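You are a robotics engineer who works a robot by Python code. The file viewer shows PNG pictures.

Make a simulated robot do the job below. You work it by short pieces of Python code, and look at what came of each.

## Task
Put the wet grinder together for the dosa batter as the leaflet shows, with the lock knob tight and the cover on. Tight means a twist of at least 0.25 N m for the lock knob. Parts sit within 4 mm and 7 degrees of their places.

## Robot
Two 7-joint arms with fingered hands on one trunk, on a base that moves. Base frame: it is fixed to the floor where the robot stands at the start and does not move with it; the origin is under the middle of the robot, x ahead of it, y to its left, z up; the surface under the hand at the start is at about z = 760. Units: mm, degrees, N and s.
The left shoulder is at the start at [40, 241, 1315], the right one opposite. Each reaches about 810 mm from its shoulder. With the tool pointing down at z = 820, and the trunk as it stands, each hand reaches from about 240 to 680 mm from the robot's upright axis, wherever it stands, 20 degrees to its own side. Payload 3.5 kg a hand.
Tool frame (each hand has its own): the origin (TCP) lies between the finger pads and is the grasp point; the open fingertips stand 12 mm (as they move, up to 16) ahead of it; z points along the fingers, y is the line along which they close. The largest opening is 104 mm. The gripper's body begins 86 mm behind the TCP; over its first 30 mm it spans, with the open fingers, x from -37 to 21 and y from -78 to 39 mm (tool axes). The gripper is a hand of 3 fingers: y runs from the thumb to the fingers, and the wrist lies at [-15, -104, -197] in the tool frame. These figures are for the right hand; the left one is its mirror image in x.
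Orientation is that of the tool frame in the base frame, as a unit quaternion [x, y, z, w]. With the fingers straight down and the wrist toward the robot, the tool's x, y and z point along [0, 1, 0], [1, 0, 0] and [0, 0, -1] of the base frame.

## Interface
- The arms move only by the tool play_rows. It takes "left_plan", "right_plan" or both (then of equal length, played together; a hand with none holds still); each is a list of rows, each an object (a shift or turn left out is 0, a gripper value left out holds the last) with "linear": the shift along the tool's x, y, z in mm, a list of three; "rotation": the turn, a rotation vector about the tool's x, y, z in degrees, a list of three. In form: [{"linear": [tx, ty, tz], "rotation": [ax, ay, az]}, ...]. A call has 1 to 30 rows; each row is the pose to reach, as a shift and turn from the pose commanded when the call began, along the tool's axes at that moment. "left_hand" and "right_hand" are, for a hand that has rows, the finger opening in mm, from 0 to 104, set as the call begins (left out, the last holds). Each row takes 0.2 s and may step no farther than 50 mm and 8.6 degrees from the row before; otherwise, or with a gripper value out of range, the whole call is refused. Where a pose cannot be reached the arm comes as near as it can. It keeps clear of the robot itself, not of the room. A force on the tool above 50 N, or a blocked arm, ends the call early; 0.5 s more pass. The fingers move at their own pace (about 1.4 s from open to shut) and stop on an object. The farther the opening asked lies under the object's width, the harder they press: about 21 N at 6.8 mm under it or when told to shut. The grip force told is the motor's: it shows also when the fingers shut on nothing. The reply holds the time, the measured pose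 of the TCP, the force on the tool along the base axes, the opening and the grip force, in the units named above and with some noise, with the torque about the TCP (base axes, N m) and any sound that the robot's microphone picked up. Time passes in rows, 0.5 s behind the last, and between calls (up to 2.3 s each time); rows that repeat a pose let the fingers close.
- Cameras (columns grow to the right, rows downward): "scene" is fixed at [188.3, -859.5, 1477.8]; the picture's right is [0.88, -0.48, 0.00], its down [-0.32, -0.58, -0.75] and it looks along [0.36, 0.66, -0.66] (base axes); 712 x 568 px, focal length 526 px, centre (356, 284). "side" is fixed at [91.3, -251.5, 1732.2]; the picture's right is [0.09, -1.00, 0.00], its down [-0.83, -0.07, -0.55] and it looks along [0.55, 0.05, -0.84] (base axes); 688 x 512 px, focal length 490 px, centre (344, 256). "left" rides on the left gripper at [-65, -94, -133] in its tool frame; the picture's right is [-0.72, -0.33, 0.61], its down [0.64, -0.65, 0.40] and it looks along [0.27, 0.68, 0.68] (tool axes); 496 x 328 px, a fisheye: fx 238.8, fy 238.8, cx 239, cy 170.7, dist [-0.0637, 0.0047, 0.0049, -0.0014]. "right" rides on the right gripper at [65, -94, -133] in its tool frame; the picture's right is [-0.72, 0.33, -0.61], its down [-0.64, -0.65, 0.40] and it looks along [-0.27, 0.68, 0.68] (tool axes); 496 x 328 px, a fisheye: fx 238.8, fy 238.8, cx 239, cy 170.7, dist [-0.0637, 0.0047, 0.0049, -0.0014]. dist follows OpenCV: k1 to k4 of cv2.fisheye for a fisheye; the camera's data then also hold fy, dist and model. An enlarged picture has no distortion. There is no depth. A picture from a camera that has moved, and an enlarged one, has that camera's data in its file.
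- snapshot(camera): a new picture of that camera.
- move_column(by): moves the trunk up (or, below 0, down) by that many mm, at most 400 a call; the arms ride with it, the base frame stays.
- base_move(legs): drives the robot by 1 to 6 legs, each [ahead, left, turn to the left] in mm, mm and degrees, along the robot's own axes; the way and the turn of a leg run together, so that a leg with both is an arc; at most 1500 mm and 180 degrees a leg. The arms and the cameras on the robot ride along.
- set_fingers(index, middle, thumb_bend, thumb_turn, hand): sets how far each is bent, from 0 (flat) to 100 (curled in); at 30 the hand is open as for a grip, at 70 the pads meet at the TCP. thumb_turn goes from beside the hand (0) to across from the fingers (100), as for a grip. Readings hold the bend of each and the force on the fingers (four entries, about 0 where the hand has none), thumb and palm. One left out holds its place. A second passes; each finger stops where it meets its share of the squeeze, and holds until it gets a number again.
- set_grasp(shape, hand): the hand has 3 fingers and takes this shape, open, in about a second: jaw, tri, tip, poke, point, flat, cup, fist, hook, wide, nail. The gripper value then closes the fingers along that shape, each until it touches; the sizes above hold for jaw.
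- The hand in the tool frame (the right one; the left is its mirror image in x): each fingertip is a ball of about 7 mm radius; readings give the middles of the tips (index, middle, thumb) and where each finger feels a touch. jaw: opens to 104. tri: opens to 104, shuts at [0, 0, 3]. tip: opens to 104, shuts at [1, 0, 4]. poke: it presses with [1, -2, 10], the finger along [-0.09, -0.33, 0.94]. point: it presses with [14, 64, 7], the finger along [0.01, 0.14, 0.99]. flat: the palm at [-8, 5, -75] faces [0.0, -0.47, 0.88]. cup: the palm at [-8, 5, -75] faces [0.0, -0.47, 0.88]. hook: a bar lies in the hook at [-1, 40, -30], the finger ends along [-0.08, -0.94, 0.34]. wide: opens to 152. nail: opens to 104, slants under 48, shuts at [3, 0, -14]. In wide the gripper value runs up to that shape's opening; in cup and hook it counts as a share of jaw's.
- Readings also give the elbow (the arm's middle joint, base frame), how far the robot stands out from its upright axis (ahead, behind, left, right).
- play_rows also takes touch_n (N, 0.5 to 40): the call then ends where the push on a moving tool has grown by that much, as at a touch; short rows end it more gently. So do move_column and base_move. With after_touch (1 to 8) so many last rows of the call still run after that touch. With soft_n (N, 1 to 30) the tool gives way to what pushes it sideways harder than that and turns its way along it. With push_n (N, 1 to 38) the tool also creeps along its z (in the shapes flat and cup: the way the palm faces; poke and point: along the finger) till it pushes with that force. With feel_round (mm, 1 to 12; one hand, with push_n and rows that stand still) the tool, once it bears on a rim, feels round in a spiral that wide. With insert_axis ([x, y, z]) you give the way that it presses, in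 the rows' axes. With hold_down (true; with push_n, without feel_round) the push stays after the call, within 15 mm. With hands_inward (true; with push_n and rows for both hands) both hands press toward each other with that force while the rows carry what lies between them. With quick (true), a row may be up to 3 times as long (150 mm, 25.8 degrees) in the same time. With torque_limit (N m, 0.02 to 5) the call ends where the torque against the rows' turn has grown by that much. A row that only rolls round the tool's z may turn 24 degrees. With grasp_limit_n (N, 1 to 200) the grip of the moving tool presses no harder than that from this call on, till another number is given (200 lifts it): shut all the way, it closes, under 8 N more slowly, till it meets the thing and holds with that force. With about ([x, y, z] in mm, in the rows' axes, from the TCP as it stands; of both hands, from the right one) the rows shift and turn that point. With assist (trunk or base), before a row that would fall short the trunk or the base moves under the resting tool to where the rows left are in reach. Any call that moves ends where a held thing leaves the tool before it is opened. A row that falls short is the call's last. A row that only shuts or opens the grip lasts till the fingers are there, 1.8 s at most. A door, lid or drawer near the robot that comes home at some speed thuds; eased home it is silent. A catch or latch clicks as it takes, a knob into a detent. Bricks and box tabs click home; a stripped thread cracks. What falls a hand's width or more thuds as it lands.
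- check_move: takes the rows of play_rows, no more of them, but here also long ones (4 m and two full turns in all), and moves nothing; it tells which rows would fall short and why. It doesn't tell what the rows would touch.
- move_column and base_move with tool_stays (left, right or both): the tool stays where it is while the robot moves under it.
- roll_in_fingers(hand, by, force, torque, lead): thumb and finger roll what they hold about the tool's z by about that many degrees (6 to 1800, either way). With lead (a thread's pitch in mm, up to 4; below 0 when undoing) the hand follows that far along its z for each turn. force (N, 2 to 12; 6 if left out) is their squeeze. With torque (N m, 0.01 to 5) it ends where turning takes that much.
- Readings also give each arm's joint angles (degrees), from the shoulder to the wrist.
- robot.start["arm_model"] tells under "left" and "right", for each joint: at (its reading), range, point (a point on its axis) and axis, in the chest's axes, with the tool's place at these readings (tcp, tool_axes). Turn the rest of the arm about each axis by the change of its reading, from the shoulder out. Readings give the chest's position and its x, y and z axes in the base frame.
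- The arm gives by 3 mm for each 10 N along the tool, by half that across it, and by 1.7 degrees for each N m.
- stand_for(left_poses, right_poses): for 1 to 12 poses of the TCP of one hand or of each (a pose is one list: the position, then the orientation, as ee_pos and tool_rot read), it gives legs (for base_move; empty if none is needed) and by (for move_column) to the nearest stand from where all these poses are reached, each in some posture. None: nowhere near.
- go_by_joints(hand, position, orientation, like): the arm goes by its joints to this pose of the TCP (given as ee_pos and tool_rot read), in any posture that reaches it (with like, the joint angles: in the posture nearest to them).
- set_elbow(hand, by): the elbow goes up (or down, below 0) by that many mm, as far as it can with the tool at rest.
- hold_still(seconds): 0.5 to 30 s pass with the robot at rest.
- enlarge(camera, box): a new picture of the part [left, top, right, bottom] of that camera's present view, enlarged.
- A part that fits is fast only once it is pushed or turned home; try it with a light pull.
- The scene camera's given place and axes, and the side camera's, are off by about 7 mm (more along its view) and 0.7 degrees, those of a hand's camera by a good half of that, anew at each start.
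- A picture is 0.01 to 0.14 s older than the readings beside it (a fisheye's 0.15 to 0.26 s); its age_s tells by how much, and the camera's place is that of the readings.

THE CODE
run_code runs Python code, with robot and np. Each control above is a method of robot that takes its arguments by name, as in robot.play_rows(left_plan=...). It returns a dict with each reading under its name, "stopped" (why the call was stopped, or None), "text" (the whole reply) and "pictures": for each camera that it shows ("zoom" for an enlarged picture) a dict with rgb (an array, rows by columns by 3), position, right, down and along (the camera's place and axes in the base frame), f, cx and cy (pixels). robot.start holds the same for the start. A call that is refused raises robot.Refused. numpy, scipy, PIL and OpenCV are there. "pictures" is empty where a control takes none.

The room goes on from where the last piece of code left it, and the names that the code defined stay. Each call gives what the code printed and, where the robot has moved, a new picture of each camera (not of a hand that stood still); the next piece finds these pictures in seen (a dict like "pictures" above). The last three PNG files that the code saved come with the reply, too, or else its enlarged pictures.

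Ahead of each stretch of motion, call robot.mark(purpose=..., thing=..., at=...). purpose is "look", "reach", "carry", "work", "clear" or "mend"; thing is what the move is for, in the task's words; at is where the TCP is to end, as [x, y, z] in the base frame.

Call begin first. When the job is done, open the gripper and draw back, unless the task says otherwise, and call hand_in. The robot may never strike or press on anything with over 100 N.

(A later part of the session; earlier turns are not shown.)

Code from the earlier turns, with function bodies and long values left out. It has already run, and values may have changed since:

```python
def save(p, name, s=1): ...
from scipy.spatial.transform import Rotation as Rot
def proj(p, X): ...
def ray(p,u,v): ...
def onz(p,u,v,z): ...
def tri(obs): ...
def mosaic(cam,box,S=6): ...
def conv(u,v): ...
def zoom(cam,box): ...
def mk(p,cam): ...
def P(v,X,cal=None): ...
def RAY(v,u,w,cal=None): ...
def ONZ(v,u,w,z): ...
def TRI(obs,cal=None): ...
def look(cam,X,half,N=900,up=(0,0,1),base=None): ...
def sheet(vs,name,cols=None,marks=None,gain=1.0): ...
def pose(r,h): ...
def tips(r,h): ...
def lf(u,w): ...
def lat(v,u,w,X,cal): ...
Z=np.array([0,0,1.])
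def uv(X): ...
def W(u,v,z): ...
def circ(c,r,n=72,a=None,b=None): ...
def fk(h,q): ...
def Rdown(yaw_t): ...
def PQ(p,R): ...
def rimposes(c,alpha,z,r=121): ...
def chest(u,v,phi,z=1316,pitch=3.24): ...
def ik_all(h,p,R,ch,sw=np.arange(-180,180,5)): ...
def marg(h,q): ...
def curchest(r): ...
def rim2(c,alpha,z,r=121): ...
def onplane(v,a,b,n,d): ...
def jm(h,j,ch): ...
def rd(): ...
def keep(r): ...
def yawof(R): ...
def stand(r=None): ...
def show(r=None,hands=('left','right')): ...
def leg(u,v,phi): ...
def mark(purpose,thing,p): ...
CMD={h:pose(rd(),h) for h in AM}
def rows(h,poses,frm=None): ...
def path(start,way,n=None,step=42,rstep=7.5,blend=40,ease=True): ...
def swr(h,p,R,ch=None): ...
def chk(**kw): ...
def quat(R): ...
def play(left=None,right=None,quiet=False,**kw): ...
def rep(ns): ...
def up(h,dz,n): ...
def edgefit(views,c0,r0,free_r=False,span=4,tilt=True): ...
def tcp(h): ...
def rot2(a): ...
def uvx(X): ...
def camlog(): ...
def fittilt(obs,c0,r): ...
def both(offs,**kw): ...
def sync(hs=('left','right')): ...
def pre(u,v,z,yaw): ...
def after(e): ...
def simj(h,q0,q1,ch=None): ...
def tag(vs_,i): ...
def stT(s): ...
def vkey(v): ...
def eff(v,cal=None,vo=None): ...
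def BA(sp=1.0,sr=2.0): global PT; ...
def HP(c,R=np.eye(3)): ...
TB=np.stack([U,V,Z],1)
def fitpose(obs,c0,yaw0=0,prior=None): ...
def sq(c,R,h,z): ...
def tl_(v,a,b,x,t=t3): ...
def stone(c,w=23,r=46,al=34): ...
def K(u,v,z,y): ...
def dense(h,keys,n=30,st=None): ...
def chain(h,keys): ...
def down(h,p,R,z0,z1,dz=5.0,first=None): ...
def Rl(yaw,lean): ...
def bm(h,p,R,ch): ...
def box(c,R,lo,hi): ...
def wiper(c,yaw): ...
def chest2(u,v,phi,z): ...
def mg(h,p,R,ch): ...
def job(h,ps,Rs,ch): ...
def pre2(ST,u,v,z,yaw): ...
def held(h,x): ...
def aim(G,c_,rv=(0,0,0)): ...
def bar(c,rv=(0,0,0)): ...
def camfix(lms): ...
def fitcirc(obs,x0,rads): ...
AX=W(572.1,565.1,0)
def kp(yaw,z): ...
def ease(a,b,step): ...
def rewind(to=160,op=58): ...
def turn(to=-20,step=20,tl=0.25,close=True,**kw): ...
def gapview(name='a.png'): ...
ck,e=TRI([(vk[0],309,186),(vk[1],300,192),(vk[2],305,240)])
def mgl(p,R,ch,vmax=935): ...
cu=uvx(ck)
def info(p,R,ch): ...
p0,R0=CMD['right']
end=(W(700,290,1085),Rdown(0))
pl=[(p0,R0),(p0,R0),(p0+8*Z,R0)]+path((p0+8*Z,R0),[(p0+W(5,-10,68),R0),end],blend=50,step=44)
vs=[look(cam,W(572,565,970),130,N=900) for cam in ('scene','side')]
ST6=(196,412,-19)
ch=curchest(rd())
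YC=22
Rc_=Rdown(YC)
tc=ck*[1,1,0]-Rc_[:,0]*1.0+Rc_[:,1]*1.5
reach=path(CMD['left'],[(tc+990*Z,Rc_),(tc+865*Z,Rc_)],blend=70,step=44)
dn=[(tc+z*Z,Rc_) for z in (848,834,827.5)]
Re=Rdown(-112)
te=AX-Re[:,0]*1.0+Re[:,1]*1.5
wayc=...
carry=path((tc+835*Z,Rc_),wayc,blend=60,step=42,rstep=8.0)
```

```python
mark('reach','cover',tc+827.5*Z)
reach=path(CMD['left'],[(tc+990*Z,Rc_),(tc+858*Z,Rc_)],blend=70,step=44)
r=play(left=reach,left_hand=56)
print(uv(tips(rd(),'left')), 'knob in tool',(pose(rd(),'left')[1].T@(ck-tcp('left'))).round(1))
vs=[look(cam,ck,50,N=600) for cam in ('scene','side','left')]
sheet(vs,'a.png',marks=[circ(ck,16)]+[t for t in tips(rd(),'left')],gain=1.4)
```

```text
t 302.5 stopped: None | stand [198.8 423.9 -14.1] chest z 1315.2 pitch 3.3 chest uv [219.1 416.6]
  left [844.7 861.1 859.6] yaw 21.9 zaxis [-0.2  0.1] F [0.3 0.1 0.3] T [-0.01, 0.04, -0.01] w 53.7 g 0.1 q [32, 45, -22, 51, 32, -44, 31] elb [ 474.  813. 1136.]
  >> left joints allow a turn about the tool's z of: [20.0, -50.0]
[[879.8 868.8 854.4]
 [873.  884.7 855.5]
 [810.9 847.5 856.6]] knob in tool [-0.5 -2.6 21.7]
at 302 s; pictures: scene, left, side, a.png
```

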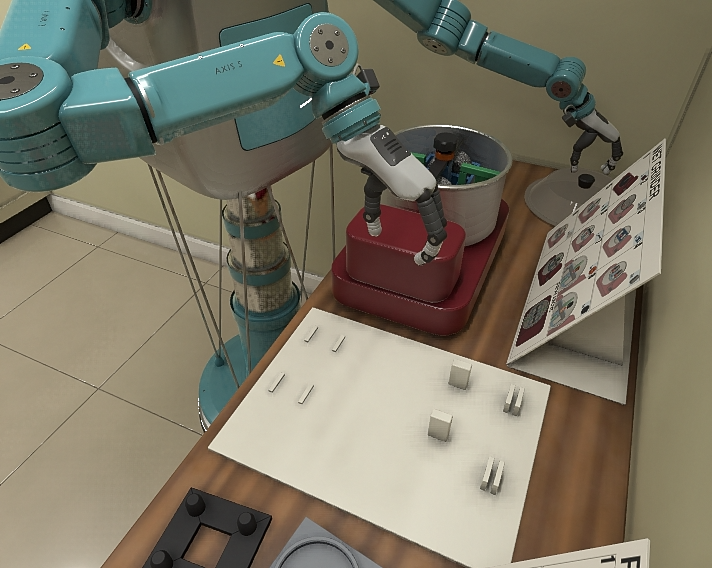

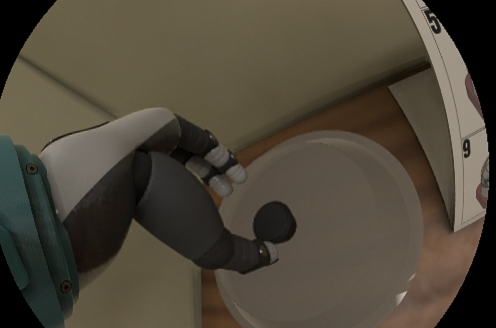

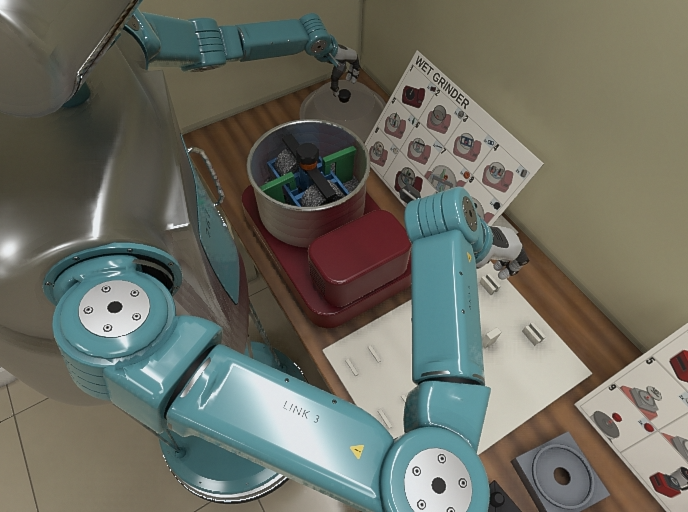

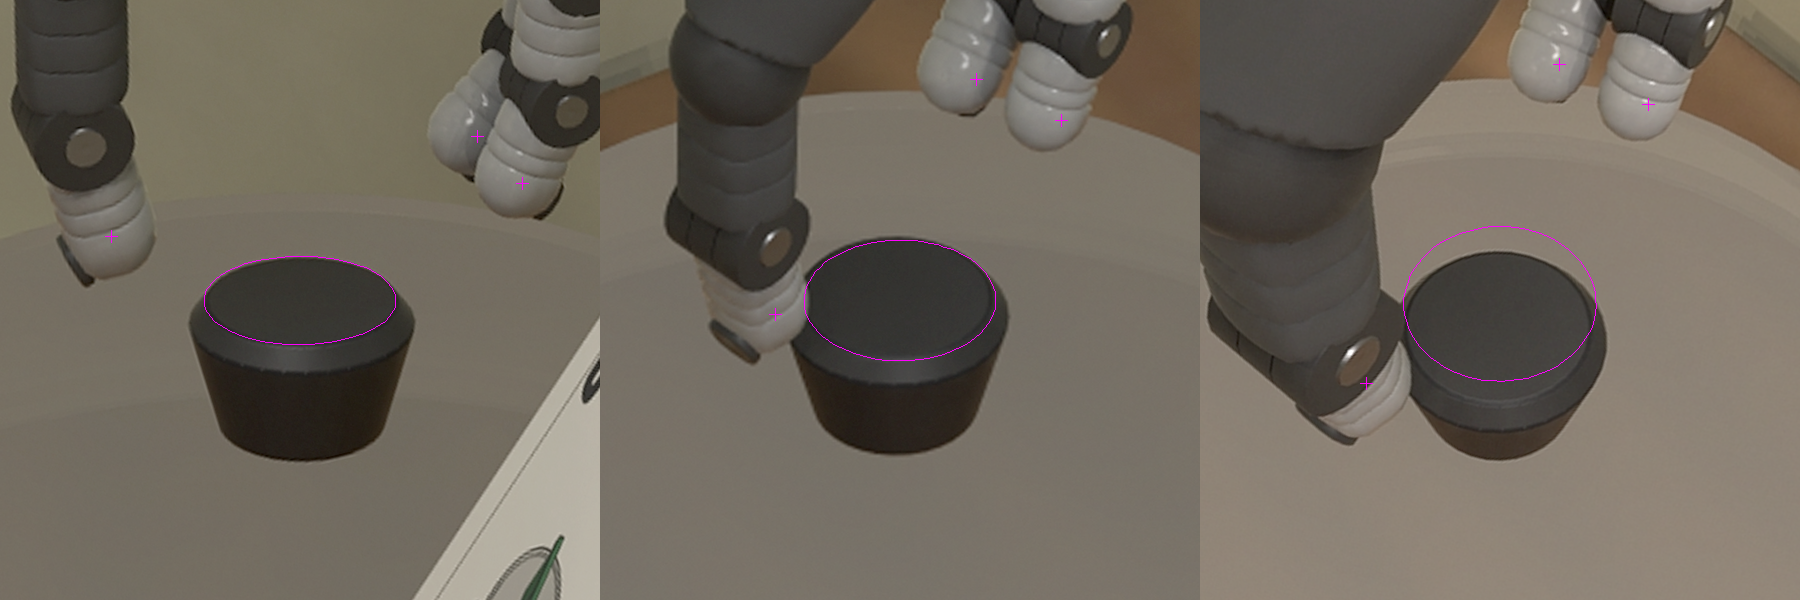

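```python
t2=tc-Rc_[:,0]*1.3-Rc_[:,1]*0.5
r=play(left=[(t2+z*Z,Rc_) for z in (844,832,827.3)])
print('knob in tool',(pose(rd(),'left')[1].T@(ck-tcp('left'))).round(1))
r=play(left=[CMD['left']],left_hand=0)
print([l for l in r['text'].split('\n') if 'left_f' in l or 'touch' in l])
vs=[look(cam,ck-8*Z,50,N=600) for cam in ('scene','side','left')]
sheet(vs,'a.png',marks=[circ(ck,16)],gain=1.4)
wayc=[(t2+W(-2,3,930),Rdown(YC-10)),(W(785,835,1065),Rdown(-25)),(W(690,720,1105),Rdown(-65)),(te+1105*Z,Rdown(-108)),(te+1062*Z,Re)]
carry=[(t2+833*Z,Rc_)]+path((t2+833*Z,Rc_),wayc,blend=60,step=38,rstep=7.8)
print([uv(a).round().tolist() for a,b in carry]); chk(left=carry)
```

```text
t 303.4 stopped: None | stand [198.8 423.9 -14.1] chest z 1315.2 pitch 3.2 chest uv [219.  416.7]
  left [843.9 859.1 828.4] yaw 21.9 zaxis [-0.1  0.1] F [-0.4  0.5  0.8] T [-0.01, -0.0, -0.01] w 53.7 g 0.0 q [34, 41, -23, 42, 31, -38, 29] elb [ 484.  797. 1128.]
  >> left joints allow a turn about the tool's z of: [10.0, -40.0]
knob in tool [ 1.2 -1.3 -9.5]
t 305.1 stopped: None | stand [198.8 423.9 -14.1] chest z 1315.2 pitch 3.3 chest uv [219.1 416.6]
  left [843.9 859.2 828.2] yaw 21.9 zaxis [-0.2  0.1] F [-0.9  0.3 -0.4] T [0.0, -0.03, 0.01] w 25.7 g 14.9 q [34, 41, -23, 42, 31, -38, 29] elb [ 484.  797. 1128.]
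  >> left joints allow a turn about the tool's z of: [10.0, -40.0]
['left_finger forces: [7.0, 2.3, 0.0, 0.0, 9.7, 0.0]', 'left_fingertips: [[-5.6, 18.3, 4.4], [12.6, 17.3, 4.4], [0.0, -24.8, 3.0]]', 'left_touch: [[-5.5, 14.1, 2.3], [8.0, 11.6, 1.6], [0.0, -18.3, 1.9]]']
[[844.0, 858.0, 833.0], [844.0, 859.0, 853.0], [842.0, 859.0, 890.0], [837.0, 858.0, 926.0], [830.0, 855.0, 955.0], [820.0, 851.0, 982.0], [809.0, 846.0, 1008.0], [796.0, 839.0, 1034.0], [781.0, 826.0, 1056.0], [765.0, 810.0, 1071.0], [748.0, 790.0, 1081.0], [730.0, 769.0, 1088.0], [713.0, 747.0, 1095.0], [695.0, 726.0, 1100.0], [676.0, 702.0, 1104.0], [657.0, 677.0, 1105.0], [637.0, 651.0, 1105.0], [618.0, 626.0, 1105.0], [599.0, 601.0, 1104.0], [580.0, 576.0, 1096.0], [571.0, 564.0, 1075.0], [571.0, 564.0, 1062.0]]
every row is in reach
at 305 s; pictures: scene, left, side, a.png
```

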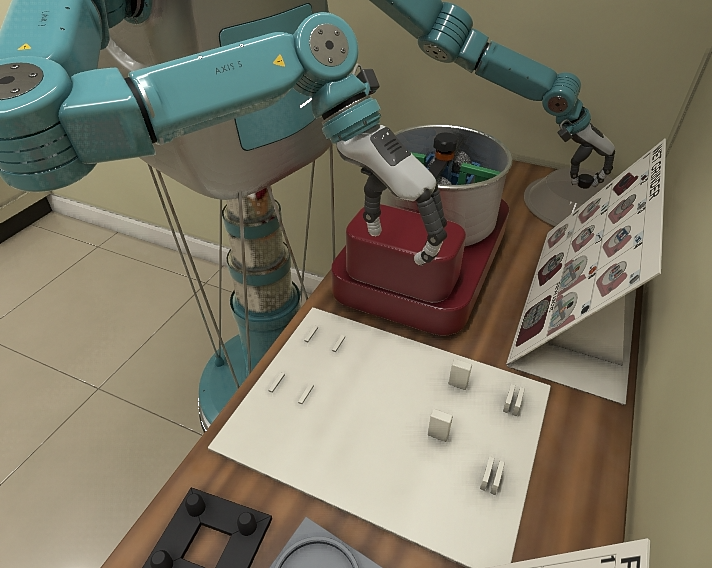

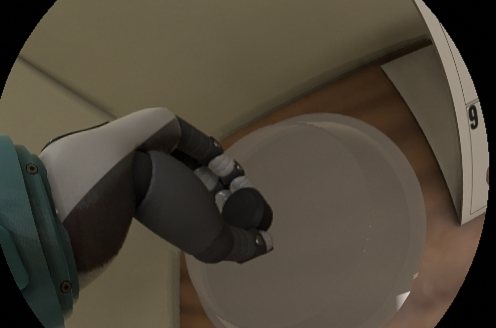

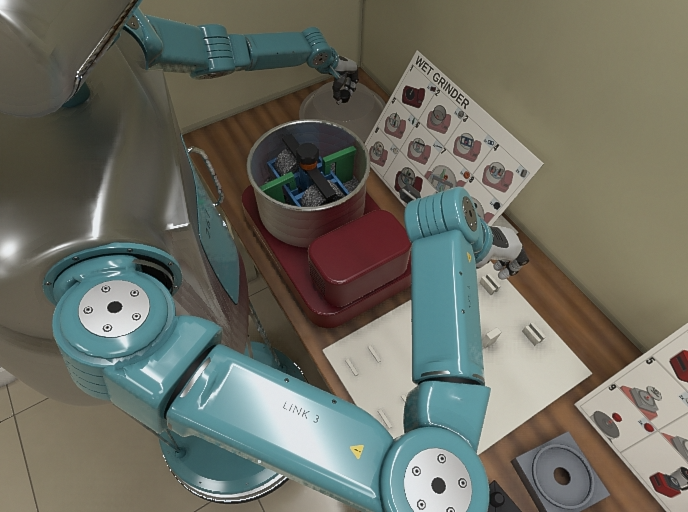

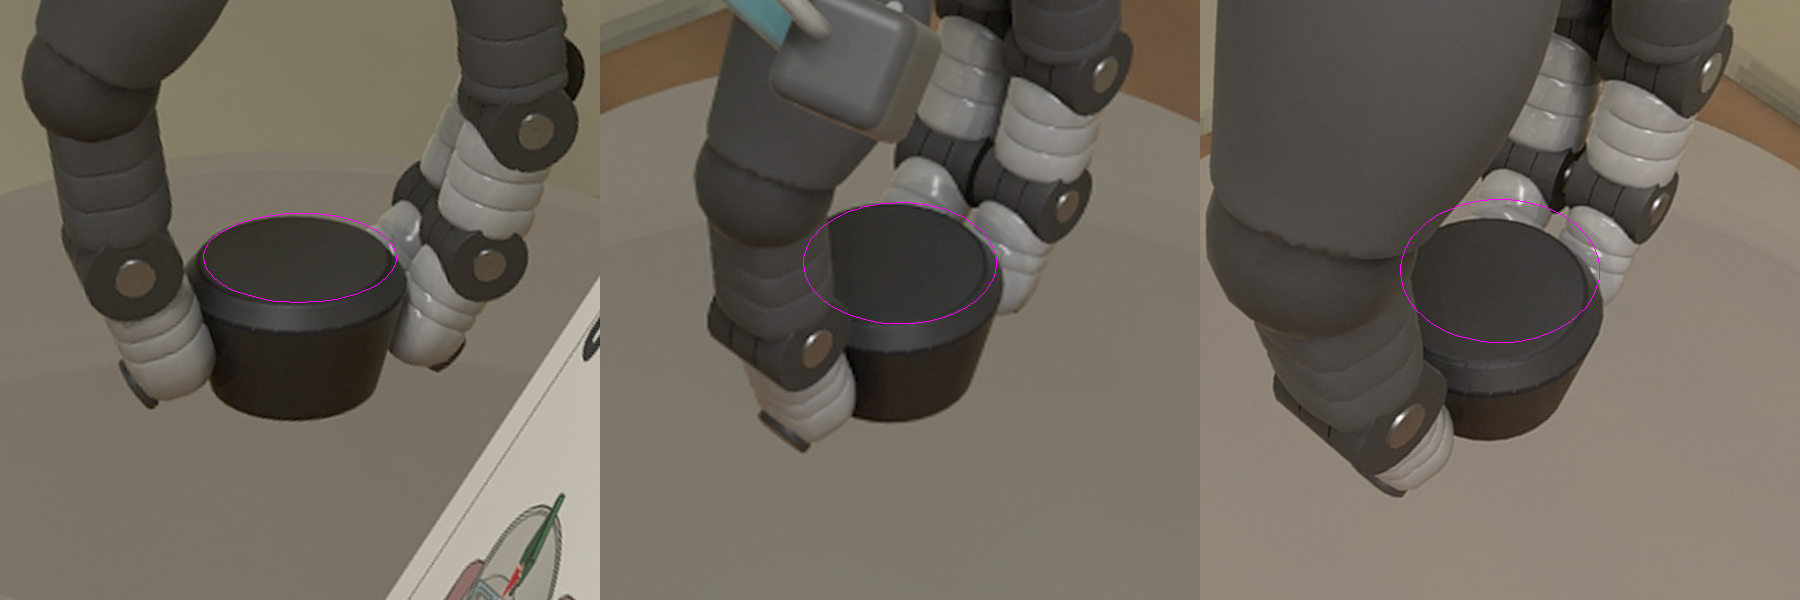

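```python
te=AX-Re[:,0]*1.0+Re[:,1]*2.5
wayc=[(t2+W(-2,3,930),Rdown(YC-10)),(W(785,835,1065),Rdown(-25)),(W(690,720,1108),Rdown(-65)),(te+1108*Z,Rdown(-108)),(te+1064*Z,Re)]
carry=[(t2+833*Z,Rc_)]+path((t2+833*Z,Rc_),wayc,blend=60,step=38,rstep=7.8)
mark('carry','cover',te+1039*Z)
r=play(left=carry)
print([l for l in r['text'].split('\n') if 'left_f' in l or 'touch' in l])
vs=[look(cam,W(572,565,1010),150,N=900) for cam in ('scene','side','left','right')]
sheet(vs,'a.png',cols=2,gain=1.3)
```

```text
t 309.9 stopped: None | stand [198.8 423.9 -14.1] chest z 1314.0 pitch 3.3 chest uv [219.5 418. ]
  left [ 570.5  561.4 1064.3] yaw -111.9 zaxis [0.  0.4] F [-0.3 -0.2 -2.2] T [-0.0, 0.03, 0.0] w 22.8 g 21.4 q [32, 58, -26, 123, 98, -87, -49] elb [ 462.  863. 1178.]
  >> left joints allow a turn about the tool's z of: [160.0, -50.0]
['left_finger forces: [15.5, 6.5, 0.0, 0.1, 19.3, 0.0]', 'left_fingertips: [[-6.2, 16.9, 4.5], [10.0, 16.1, 2.8], [-1.8, -22.7, 3.3]]', 'left_touch: [[-5.9, 14.1, 2.9], [9.6, 13.4, 2.3], [0.1, -18.2, 2.1]]']
at 310 s; pictures: scene, left, side, a.png
```

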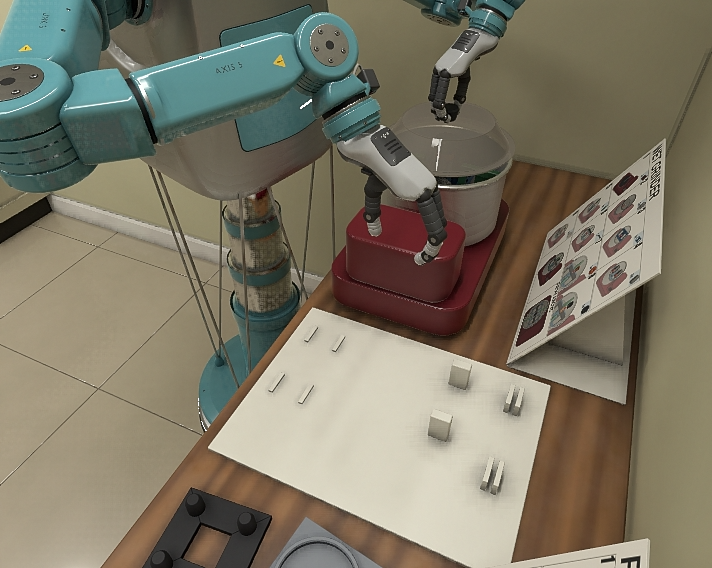

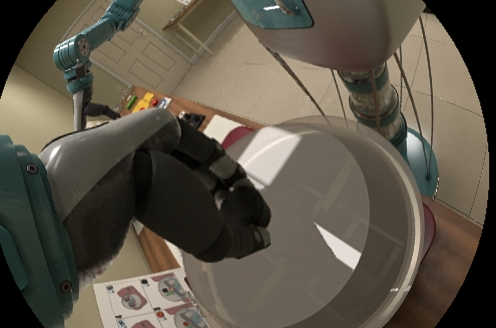

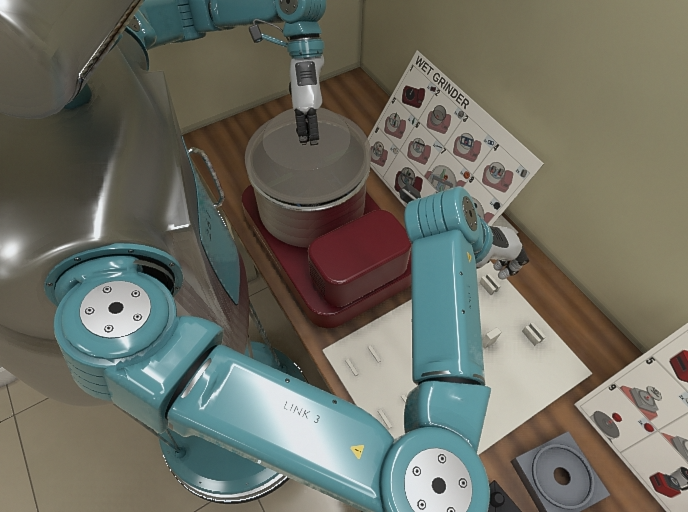

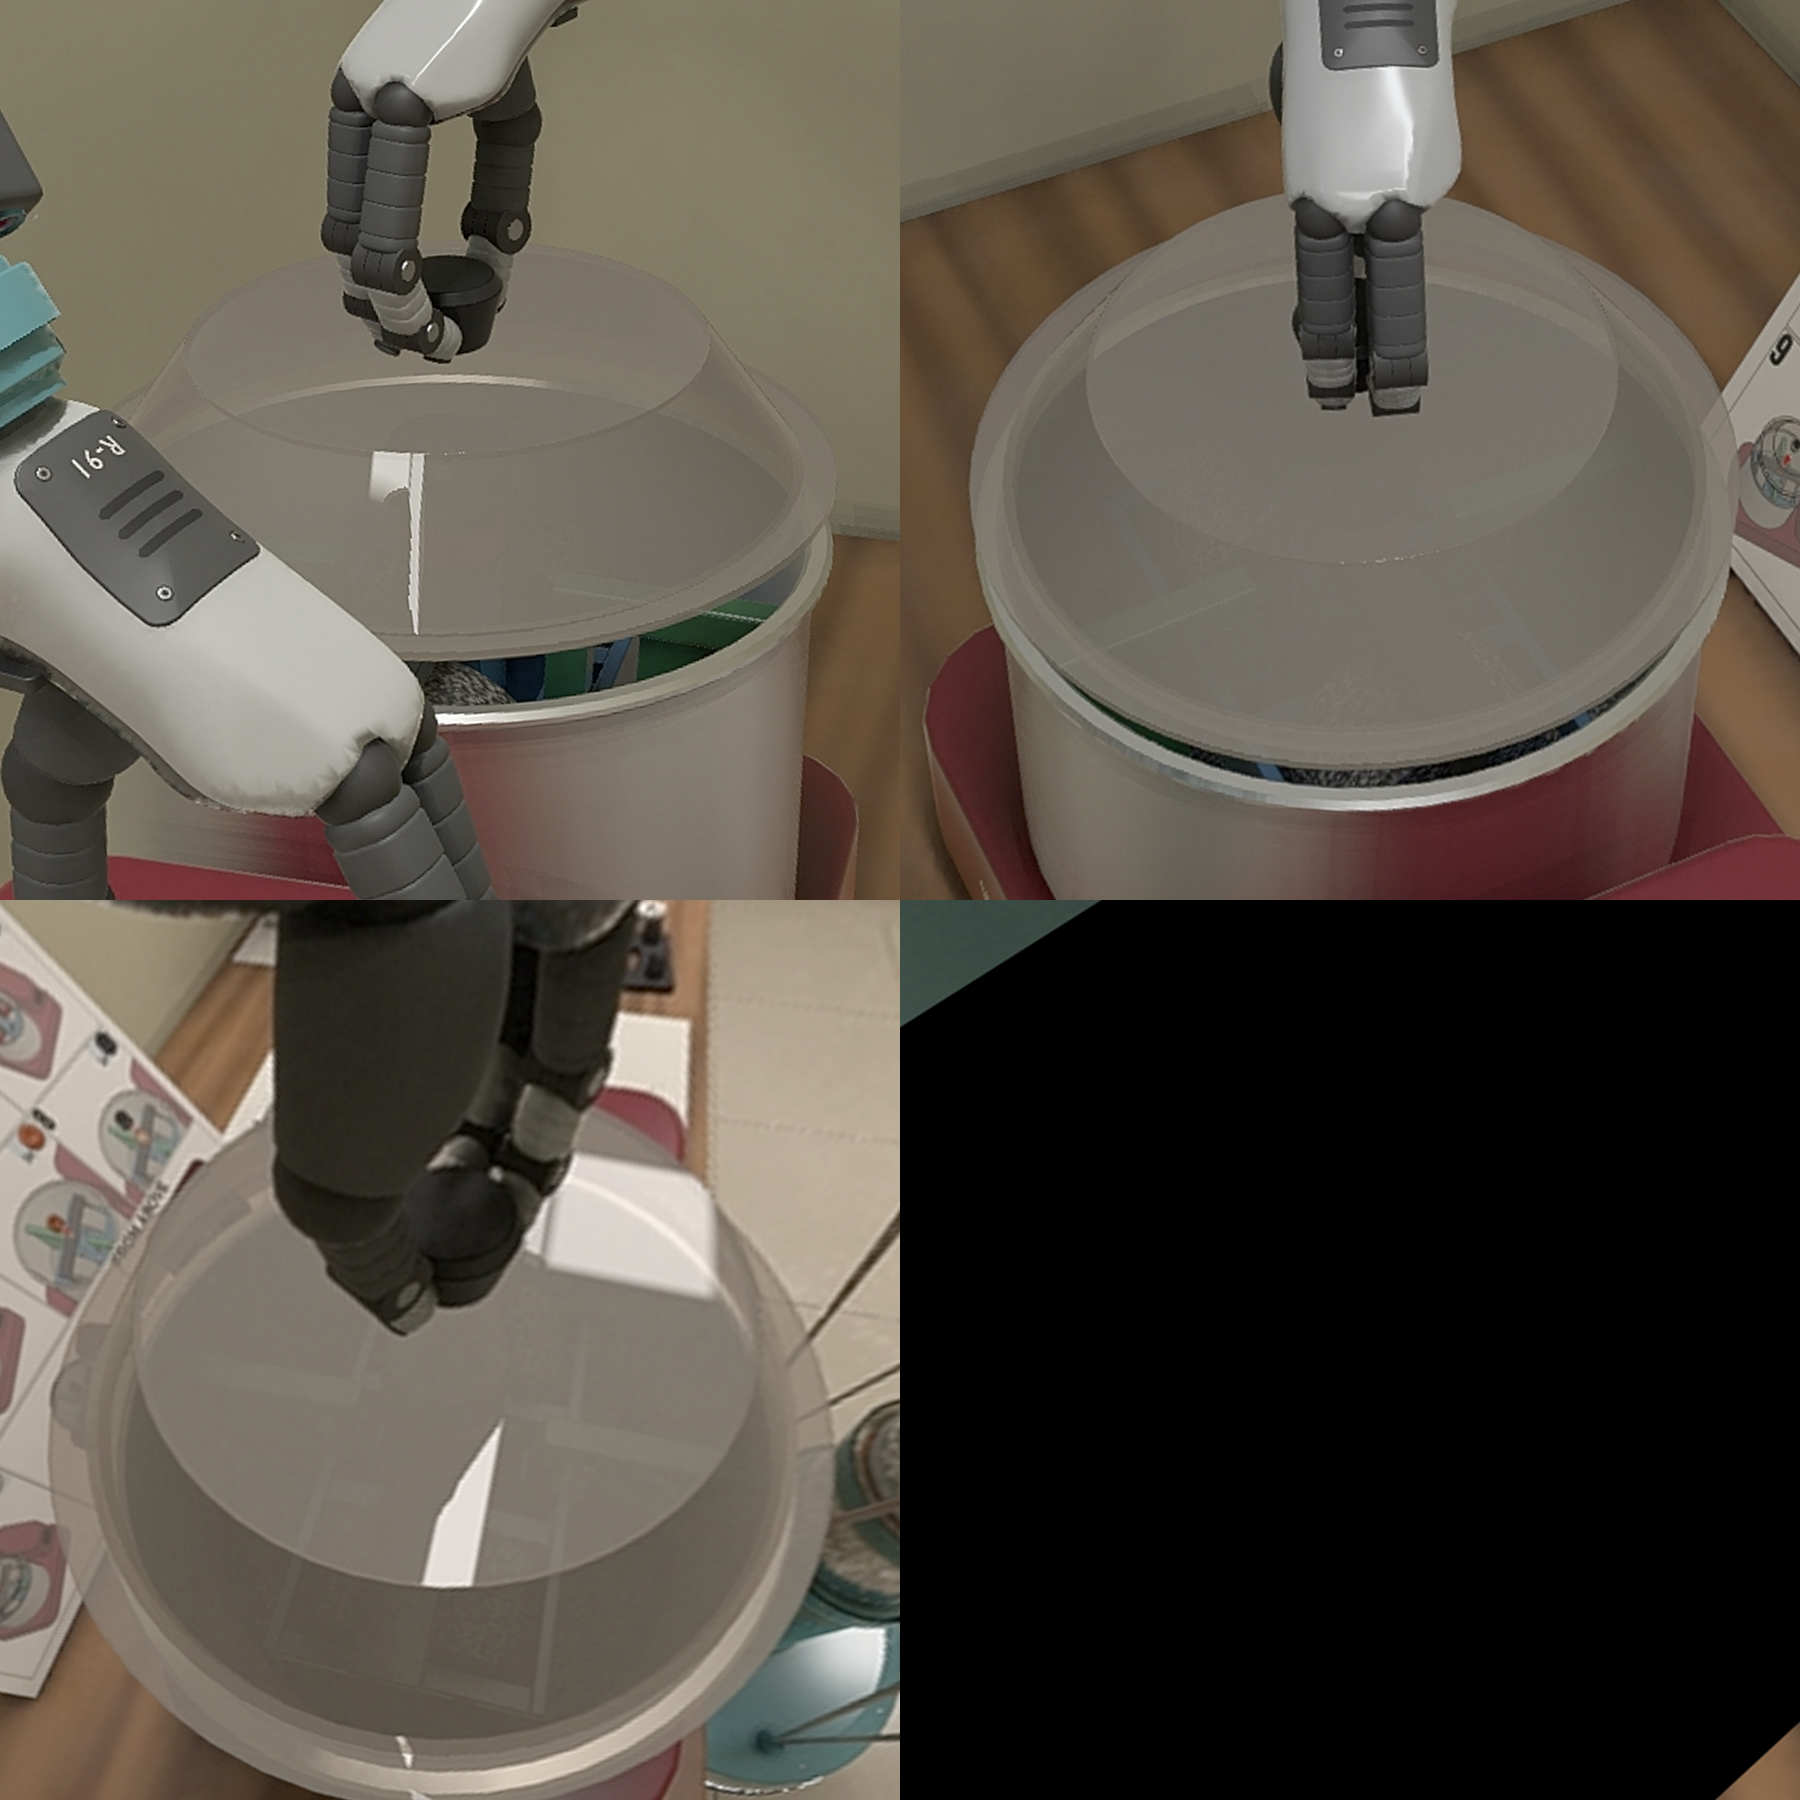

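```python
S,D,L,_=vs
ob=[(D,69,490,0,0),(D,836,470,0,0),(D,450,768,0,0),(S,837,475,0,0),(S,460,660,0,0),(D,187,382,1,44),(D,718,378,1,44),(D,455,564,1,44),(S,186,350,1,44),(S,711,343,1,44),(S,445,453,1,44),(S,560,254,1,44),(D,820,395,0,0),(D,660,237,0,0)]
x=fitcirc(ob,(572,565,1005),(128,87))
ob2=[(D,455,812),(D,75,545),(D,829,560),(S,833,545),(S,460,727)]
Rw=Rot.from_rotvec([x[3],x[4],0],degrees=True).as_matrix()
def cov(x):
    Rw=Rot.from_rotvec([x[3],x[4],0],degrees=True).as_matrix()
    return [circ(TB@x[:3],x[5],144,TB@Rw[:,0],TB@Rw[:,1]),circ(TB@(x[:3]+Rw@[0,0,44]),x[6],144,TB@Rw[:,0],TB@Rw[:,1])]
sheet(vs[:2],'a.png',gain=1.3,marks=cov(x)+[circ(W(572.1,565.1,978),127,144)])
vz=[look('side',W(572,565,995)+W(np.cos(a),np.sin(a),0)*122,30,N=450) for a in np.radians([154,244,334,64])]+[look('scene',W(572,565,995)+W(np.cos(a),np.sin(a),0)*122,30,N=450) for a in np.radians([14,-30,-75,104])]
sheet(vz,'b.png',cols=4,gain=1.2,marks=cov(x)[:1]+[circ(W(572.1,565.1,978),127,144)])
```

```text
centre [ 572.8  564.3 1005.8] tilt [ 0.9 -1.7] r [128.3  85.4] res [-0.1 -1.   0.5 -0.7  1.6 -0.1  1.  -0.6  0.4  0.6 -1.9 -1.5 -0.6  1.6]
at 310 s; pictures: a.png, b.png
```

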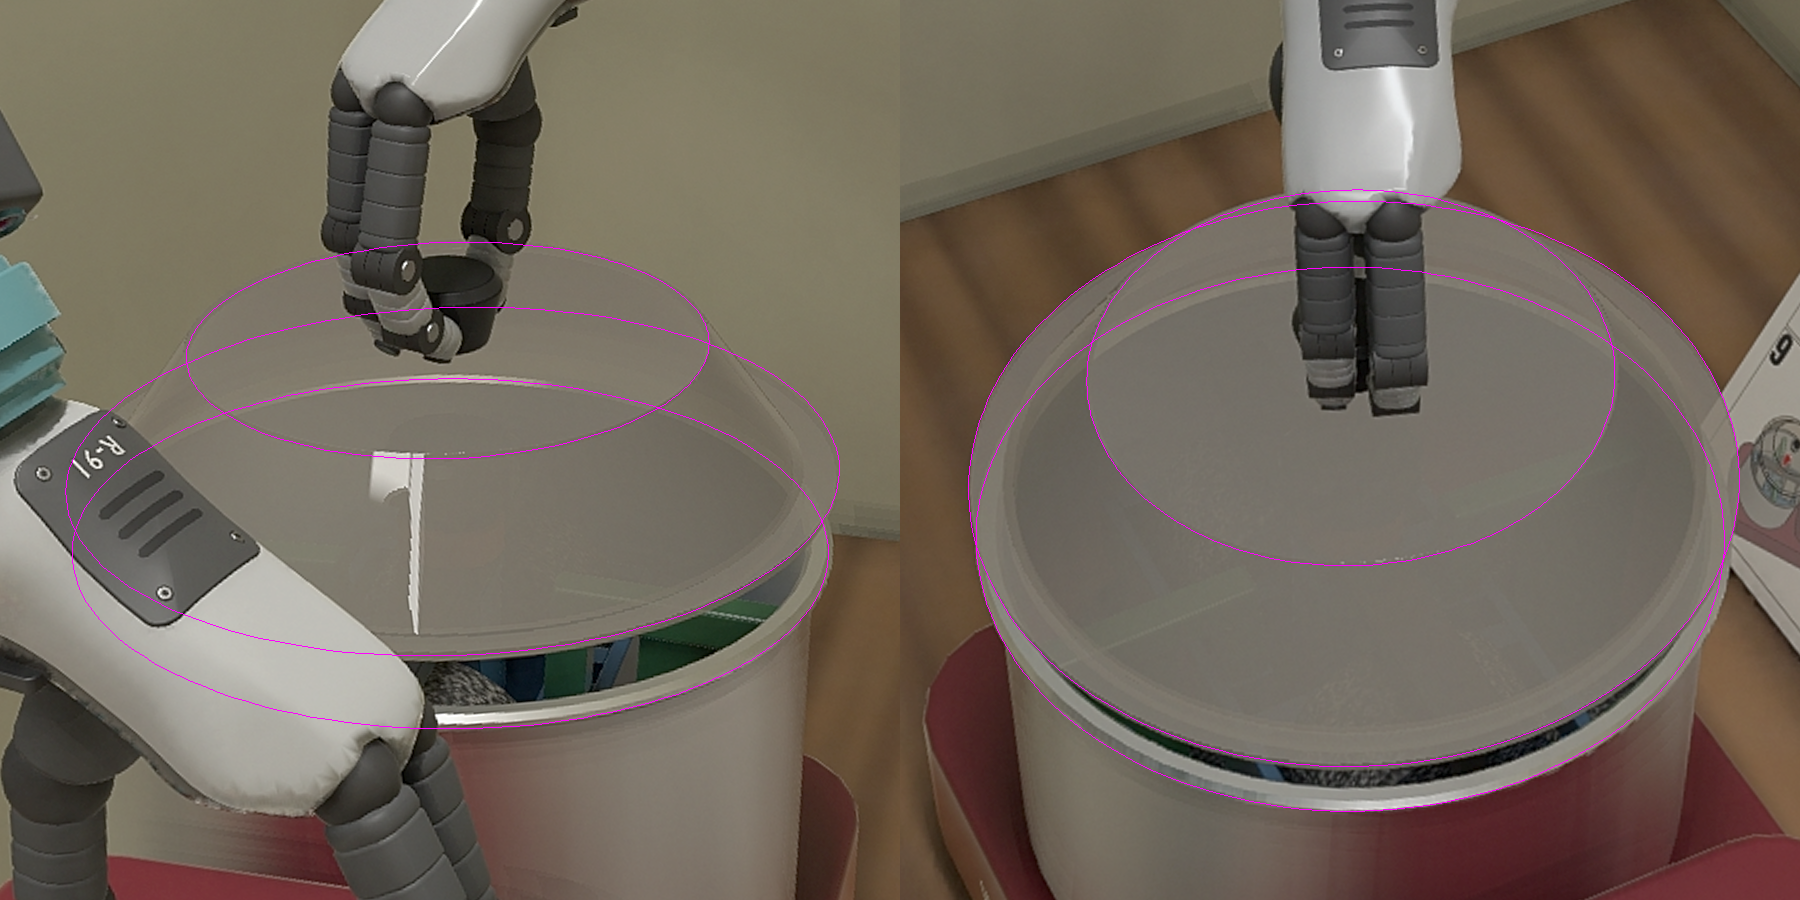

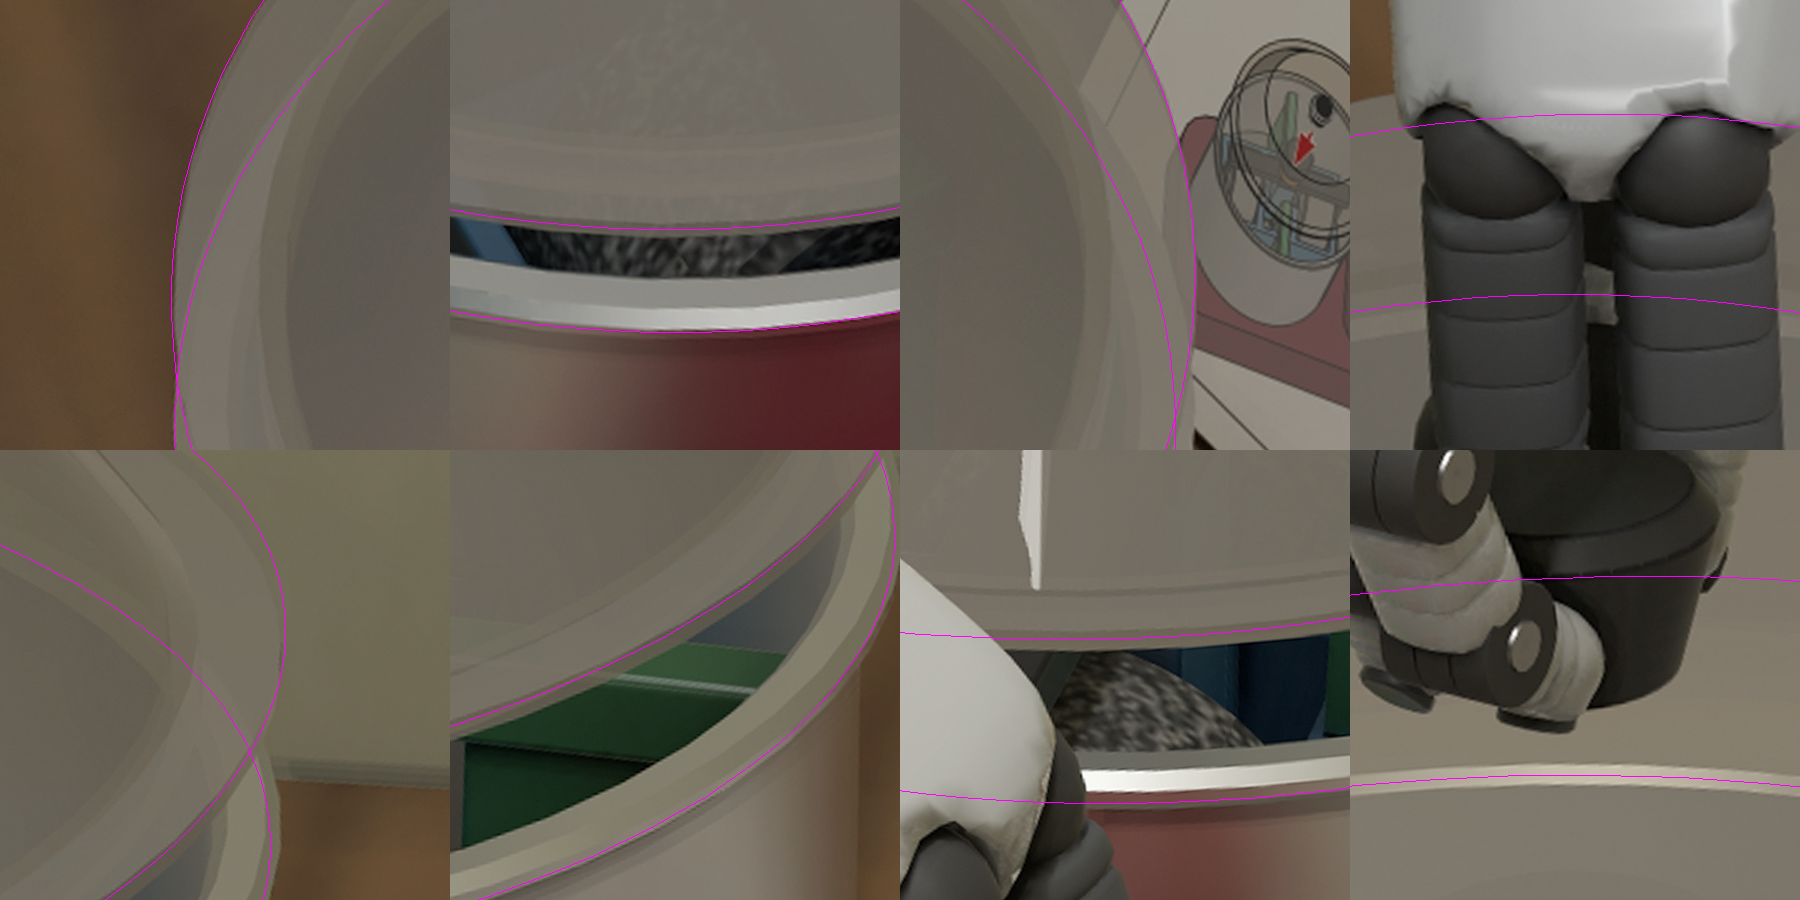

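```python
G=held('left',np.r_[x[:5],0])
pxy,R0=aim(G,(572.6,565.2,1000)); print(uv(pxy))
mark('carry','cover',pxy-19*Z)
pl=[(pxy,R0)]+down('left',pxy,R0,pxy[2],pxy[2]-25,4)
r=play(left=pl,touch_n=5)
if r['stopped']: CMD['left']=(pxy*[1,1,0]+tcp('left')[2]*Z,R0)
print([l for l in r['text'].split('\n') if 'left_f' in l or 'touch' in l])
vs=[look(cam,W(572,565,995),150,N=900) for cam in ('scene','side')]
sheet(vs,'a.png',gain=1.3)
vz=[look('side',W(572,565,980)+W(np.cos(a),np.sin(a),0)*122,22,N=450) for a in np.radians([154,200,244,334])]+[look('scene',W(572,565,980)+W(np.cos(a),np.sin(a),0)*122,22,N=450) for a in np.radians([14,-30,-60])]+[look('left',W(572,565,980)+W(np.cos(a),np.sin(a),0)*122,22,N=450) for a in np.radians([110])]
sheet(vz,'b.png',cols=4,gain=1.2)
```

```text
[ 571.8  565.  1058.3]
t 311.8 stopped: stopped in row 7 (left hand): the force on the tool changed by as much as was asked; the commanded pose now lies on the row's line, as far along as the tool got | stand [198.8 423.9 -14.1] chest z 1313.9 pitch 3.3 chest uv [219.3 417.9]
  left [ 572.4  564.3 1044.4] yaw -111.7 zaxis [-1.5 -0.7] F [ 0.1 -0.7 -2.2] T [-0.04, 0.0, -0.01] w 22.6 g 21.5 q [29, 58, -26, 120, 98, -85, -53] elb [ 453.  866. 1170.]
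  >> left joints allow a turn about the tool's z of: [160.0, -60.0] | stopped in row 7 (left hand): the force on the tool changed by as much as was asked; the commanded pose now lies on the row's line, as far along as the tool got
['left_finger forces: [15.8, 7.6, 0.0, 0.0, 20.1, 0.1]', 'left_fingertips: [[-6.9, 17.3, 4.5], [11.9, 17.6, 4.3], [-1.1, -21.8, 2.9]]', 'left_touch: [[-5.4, 13.9, 3.5], [8.2, 13.2, 3.2], [0.4, -18.1, 2.8]]']
at 312 s; pictures: scene, left, side, a.png, b.png
```

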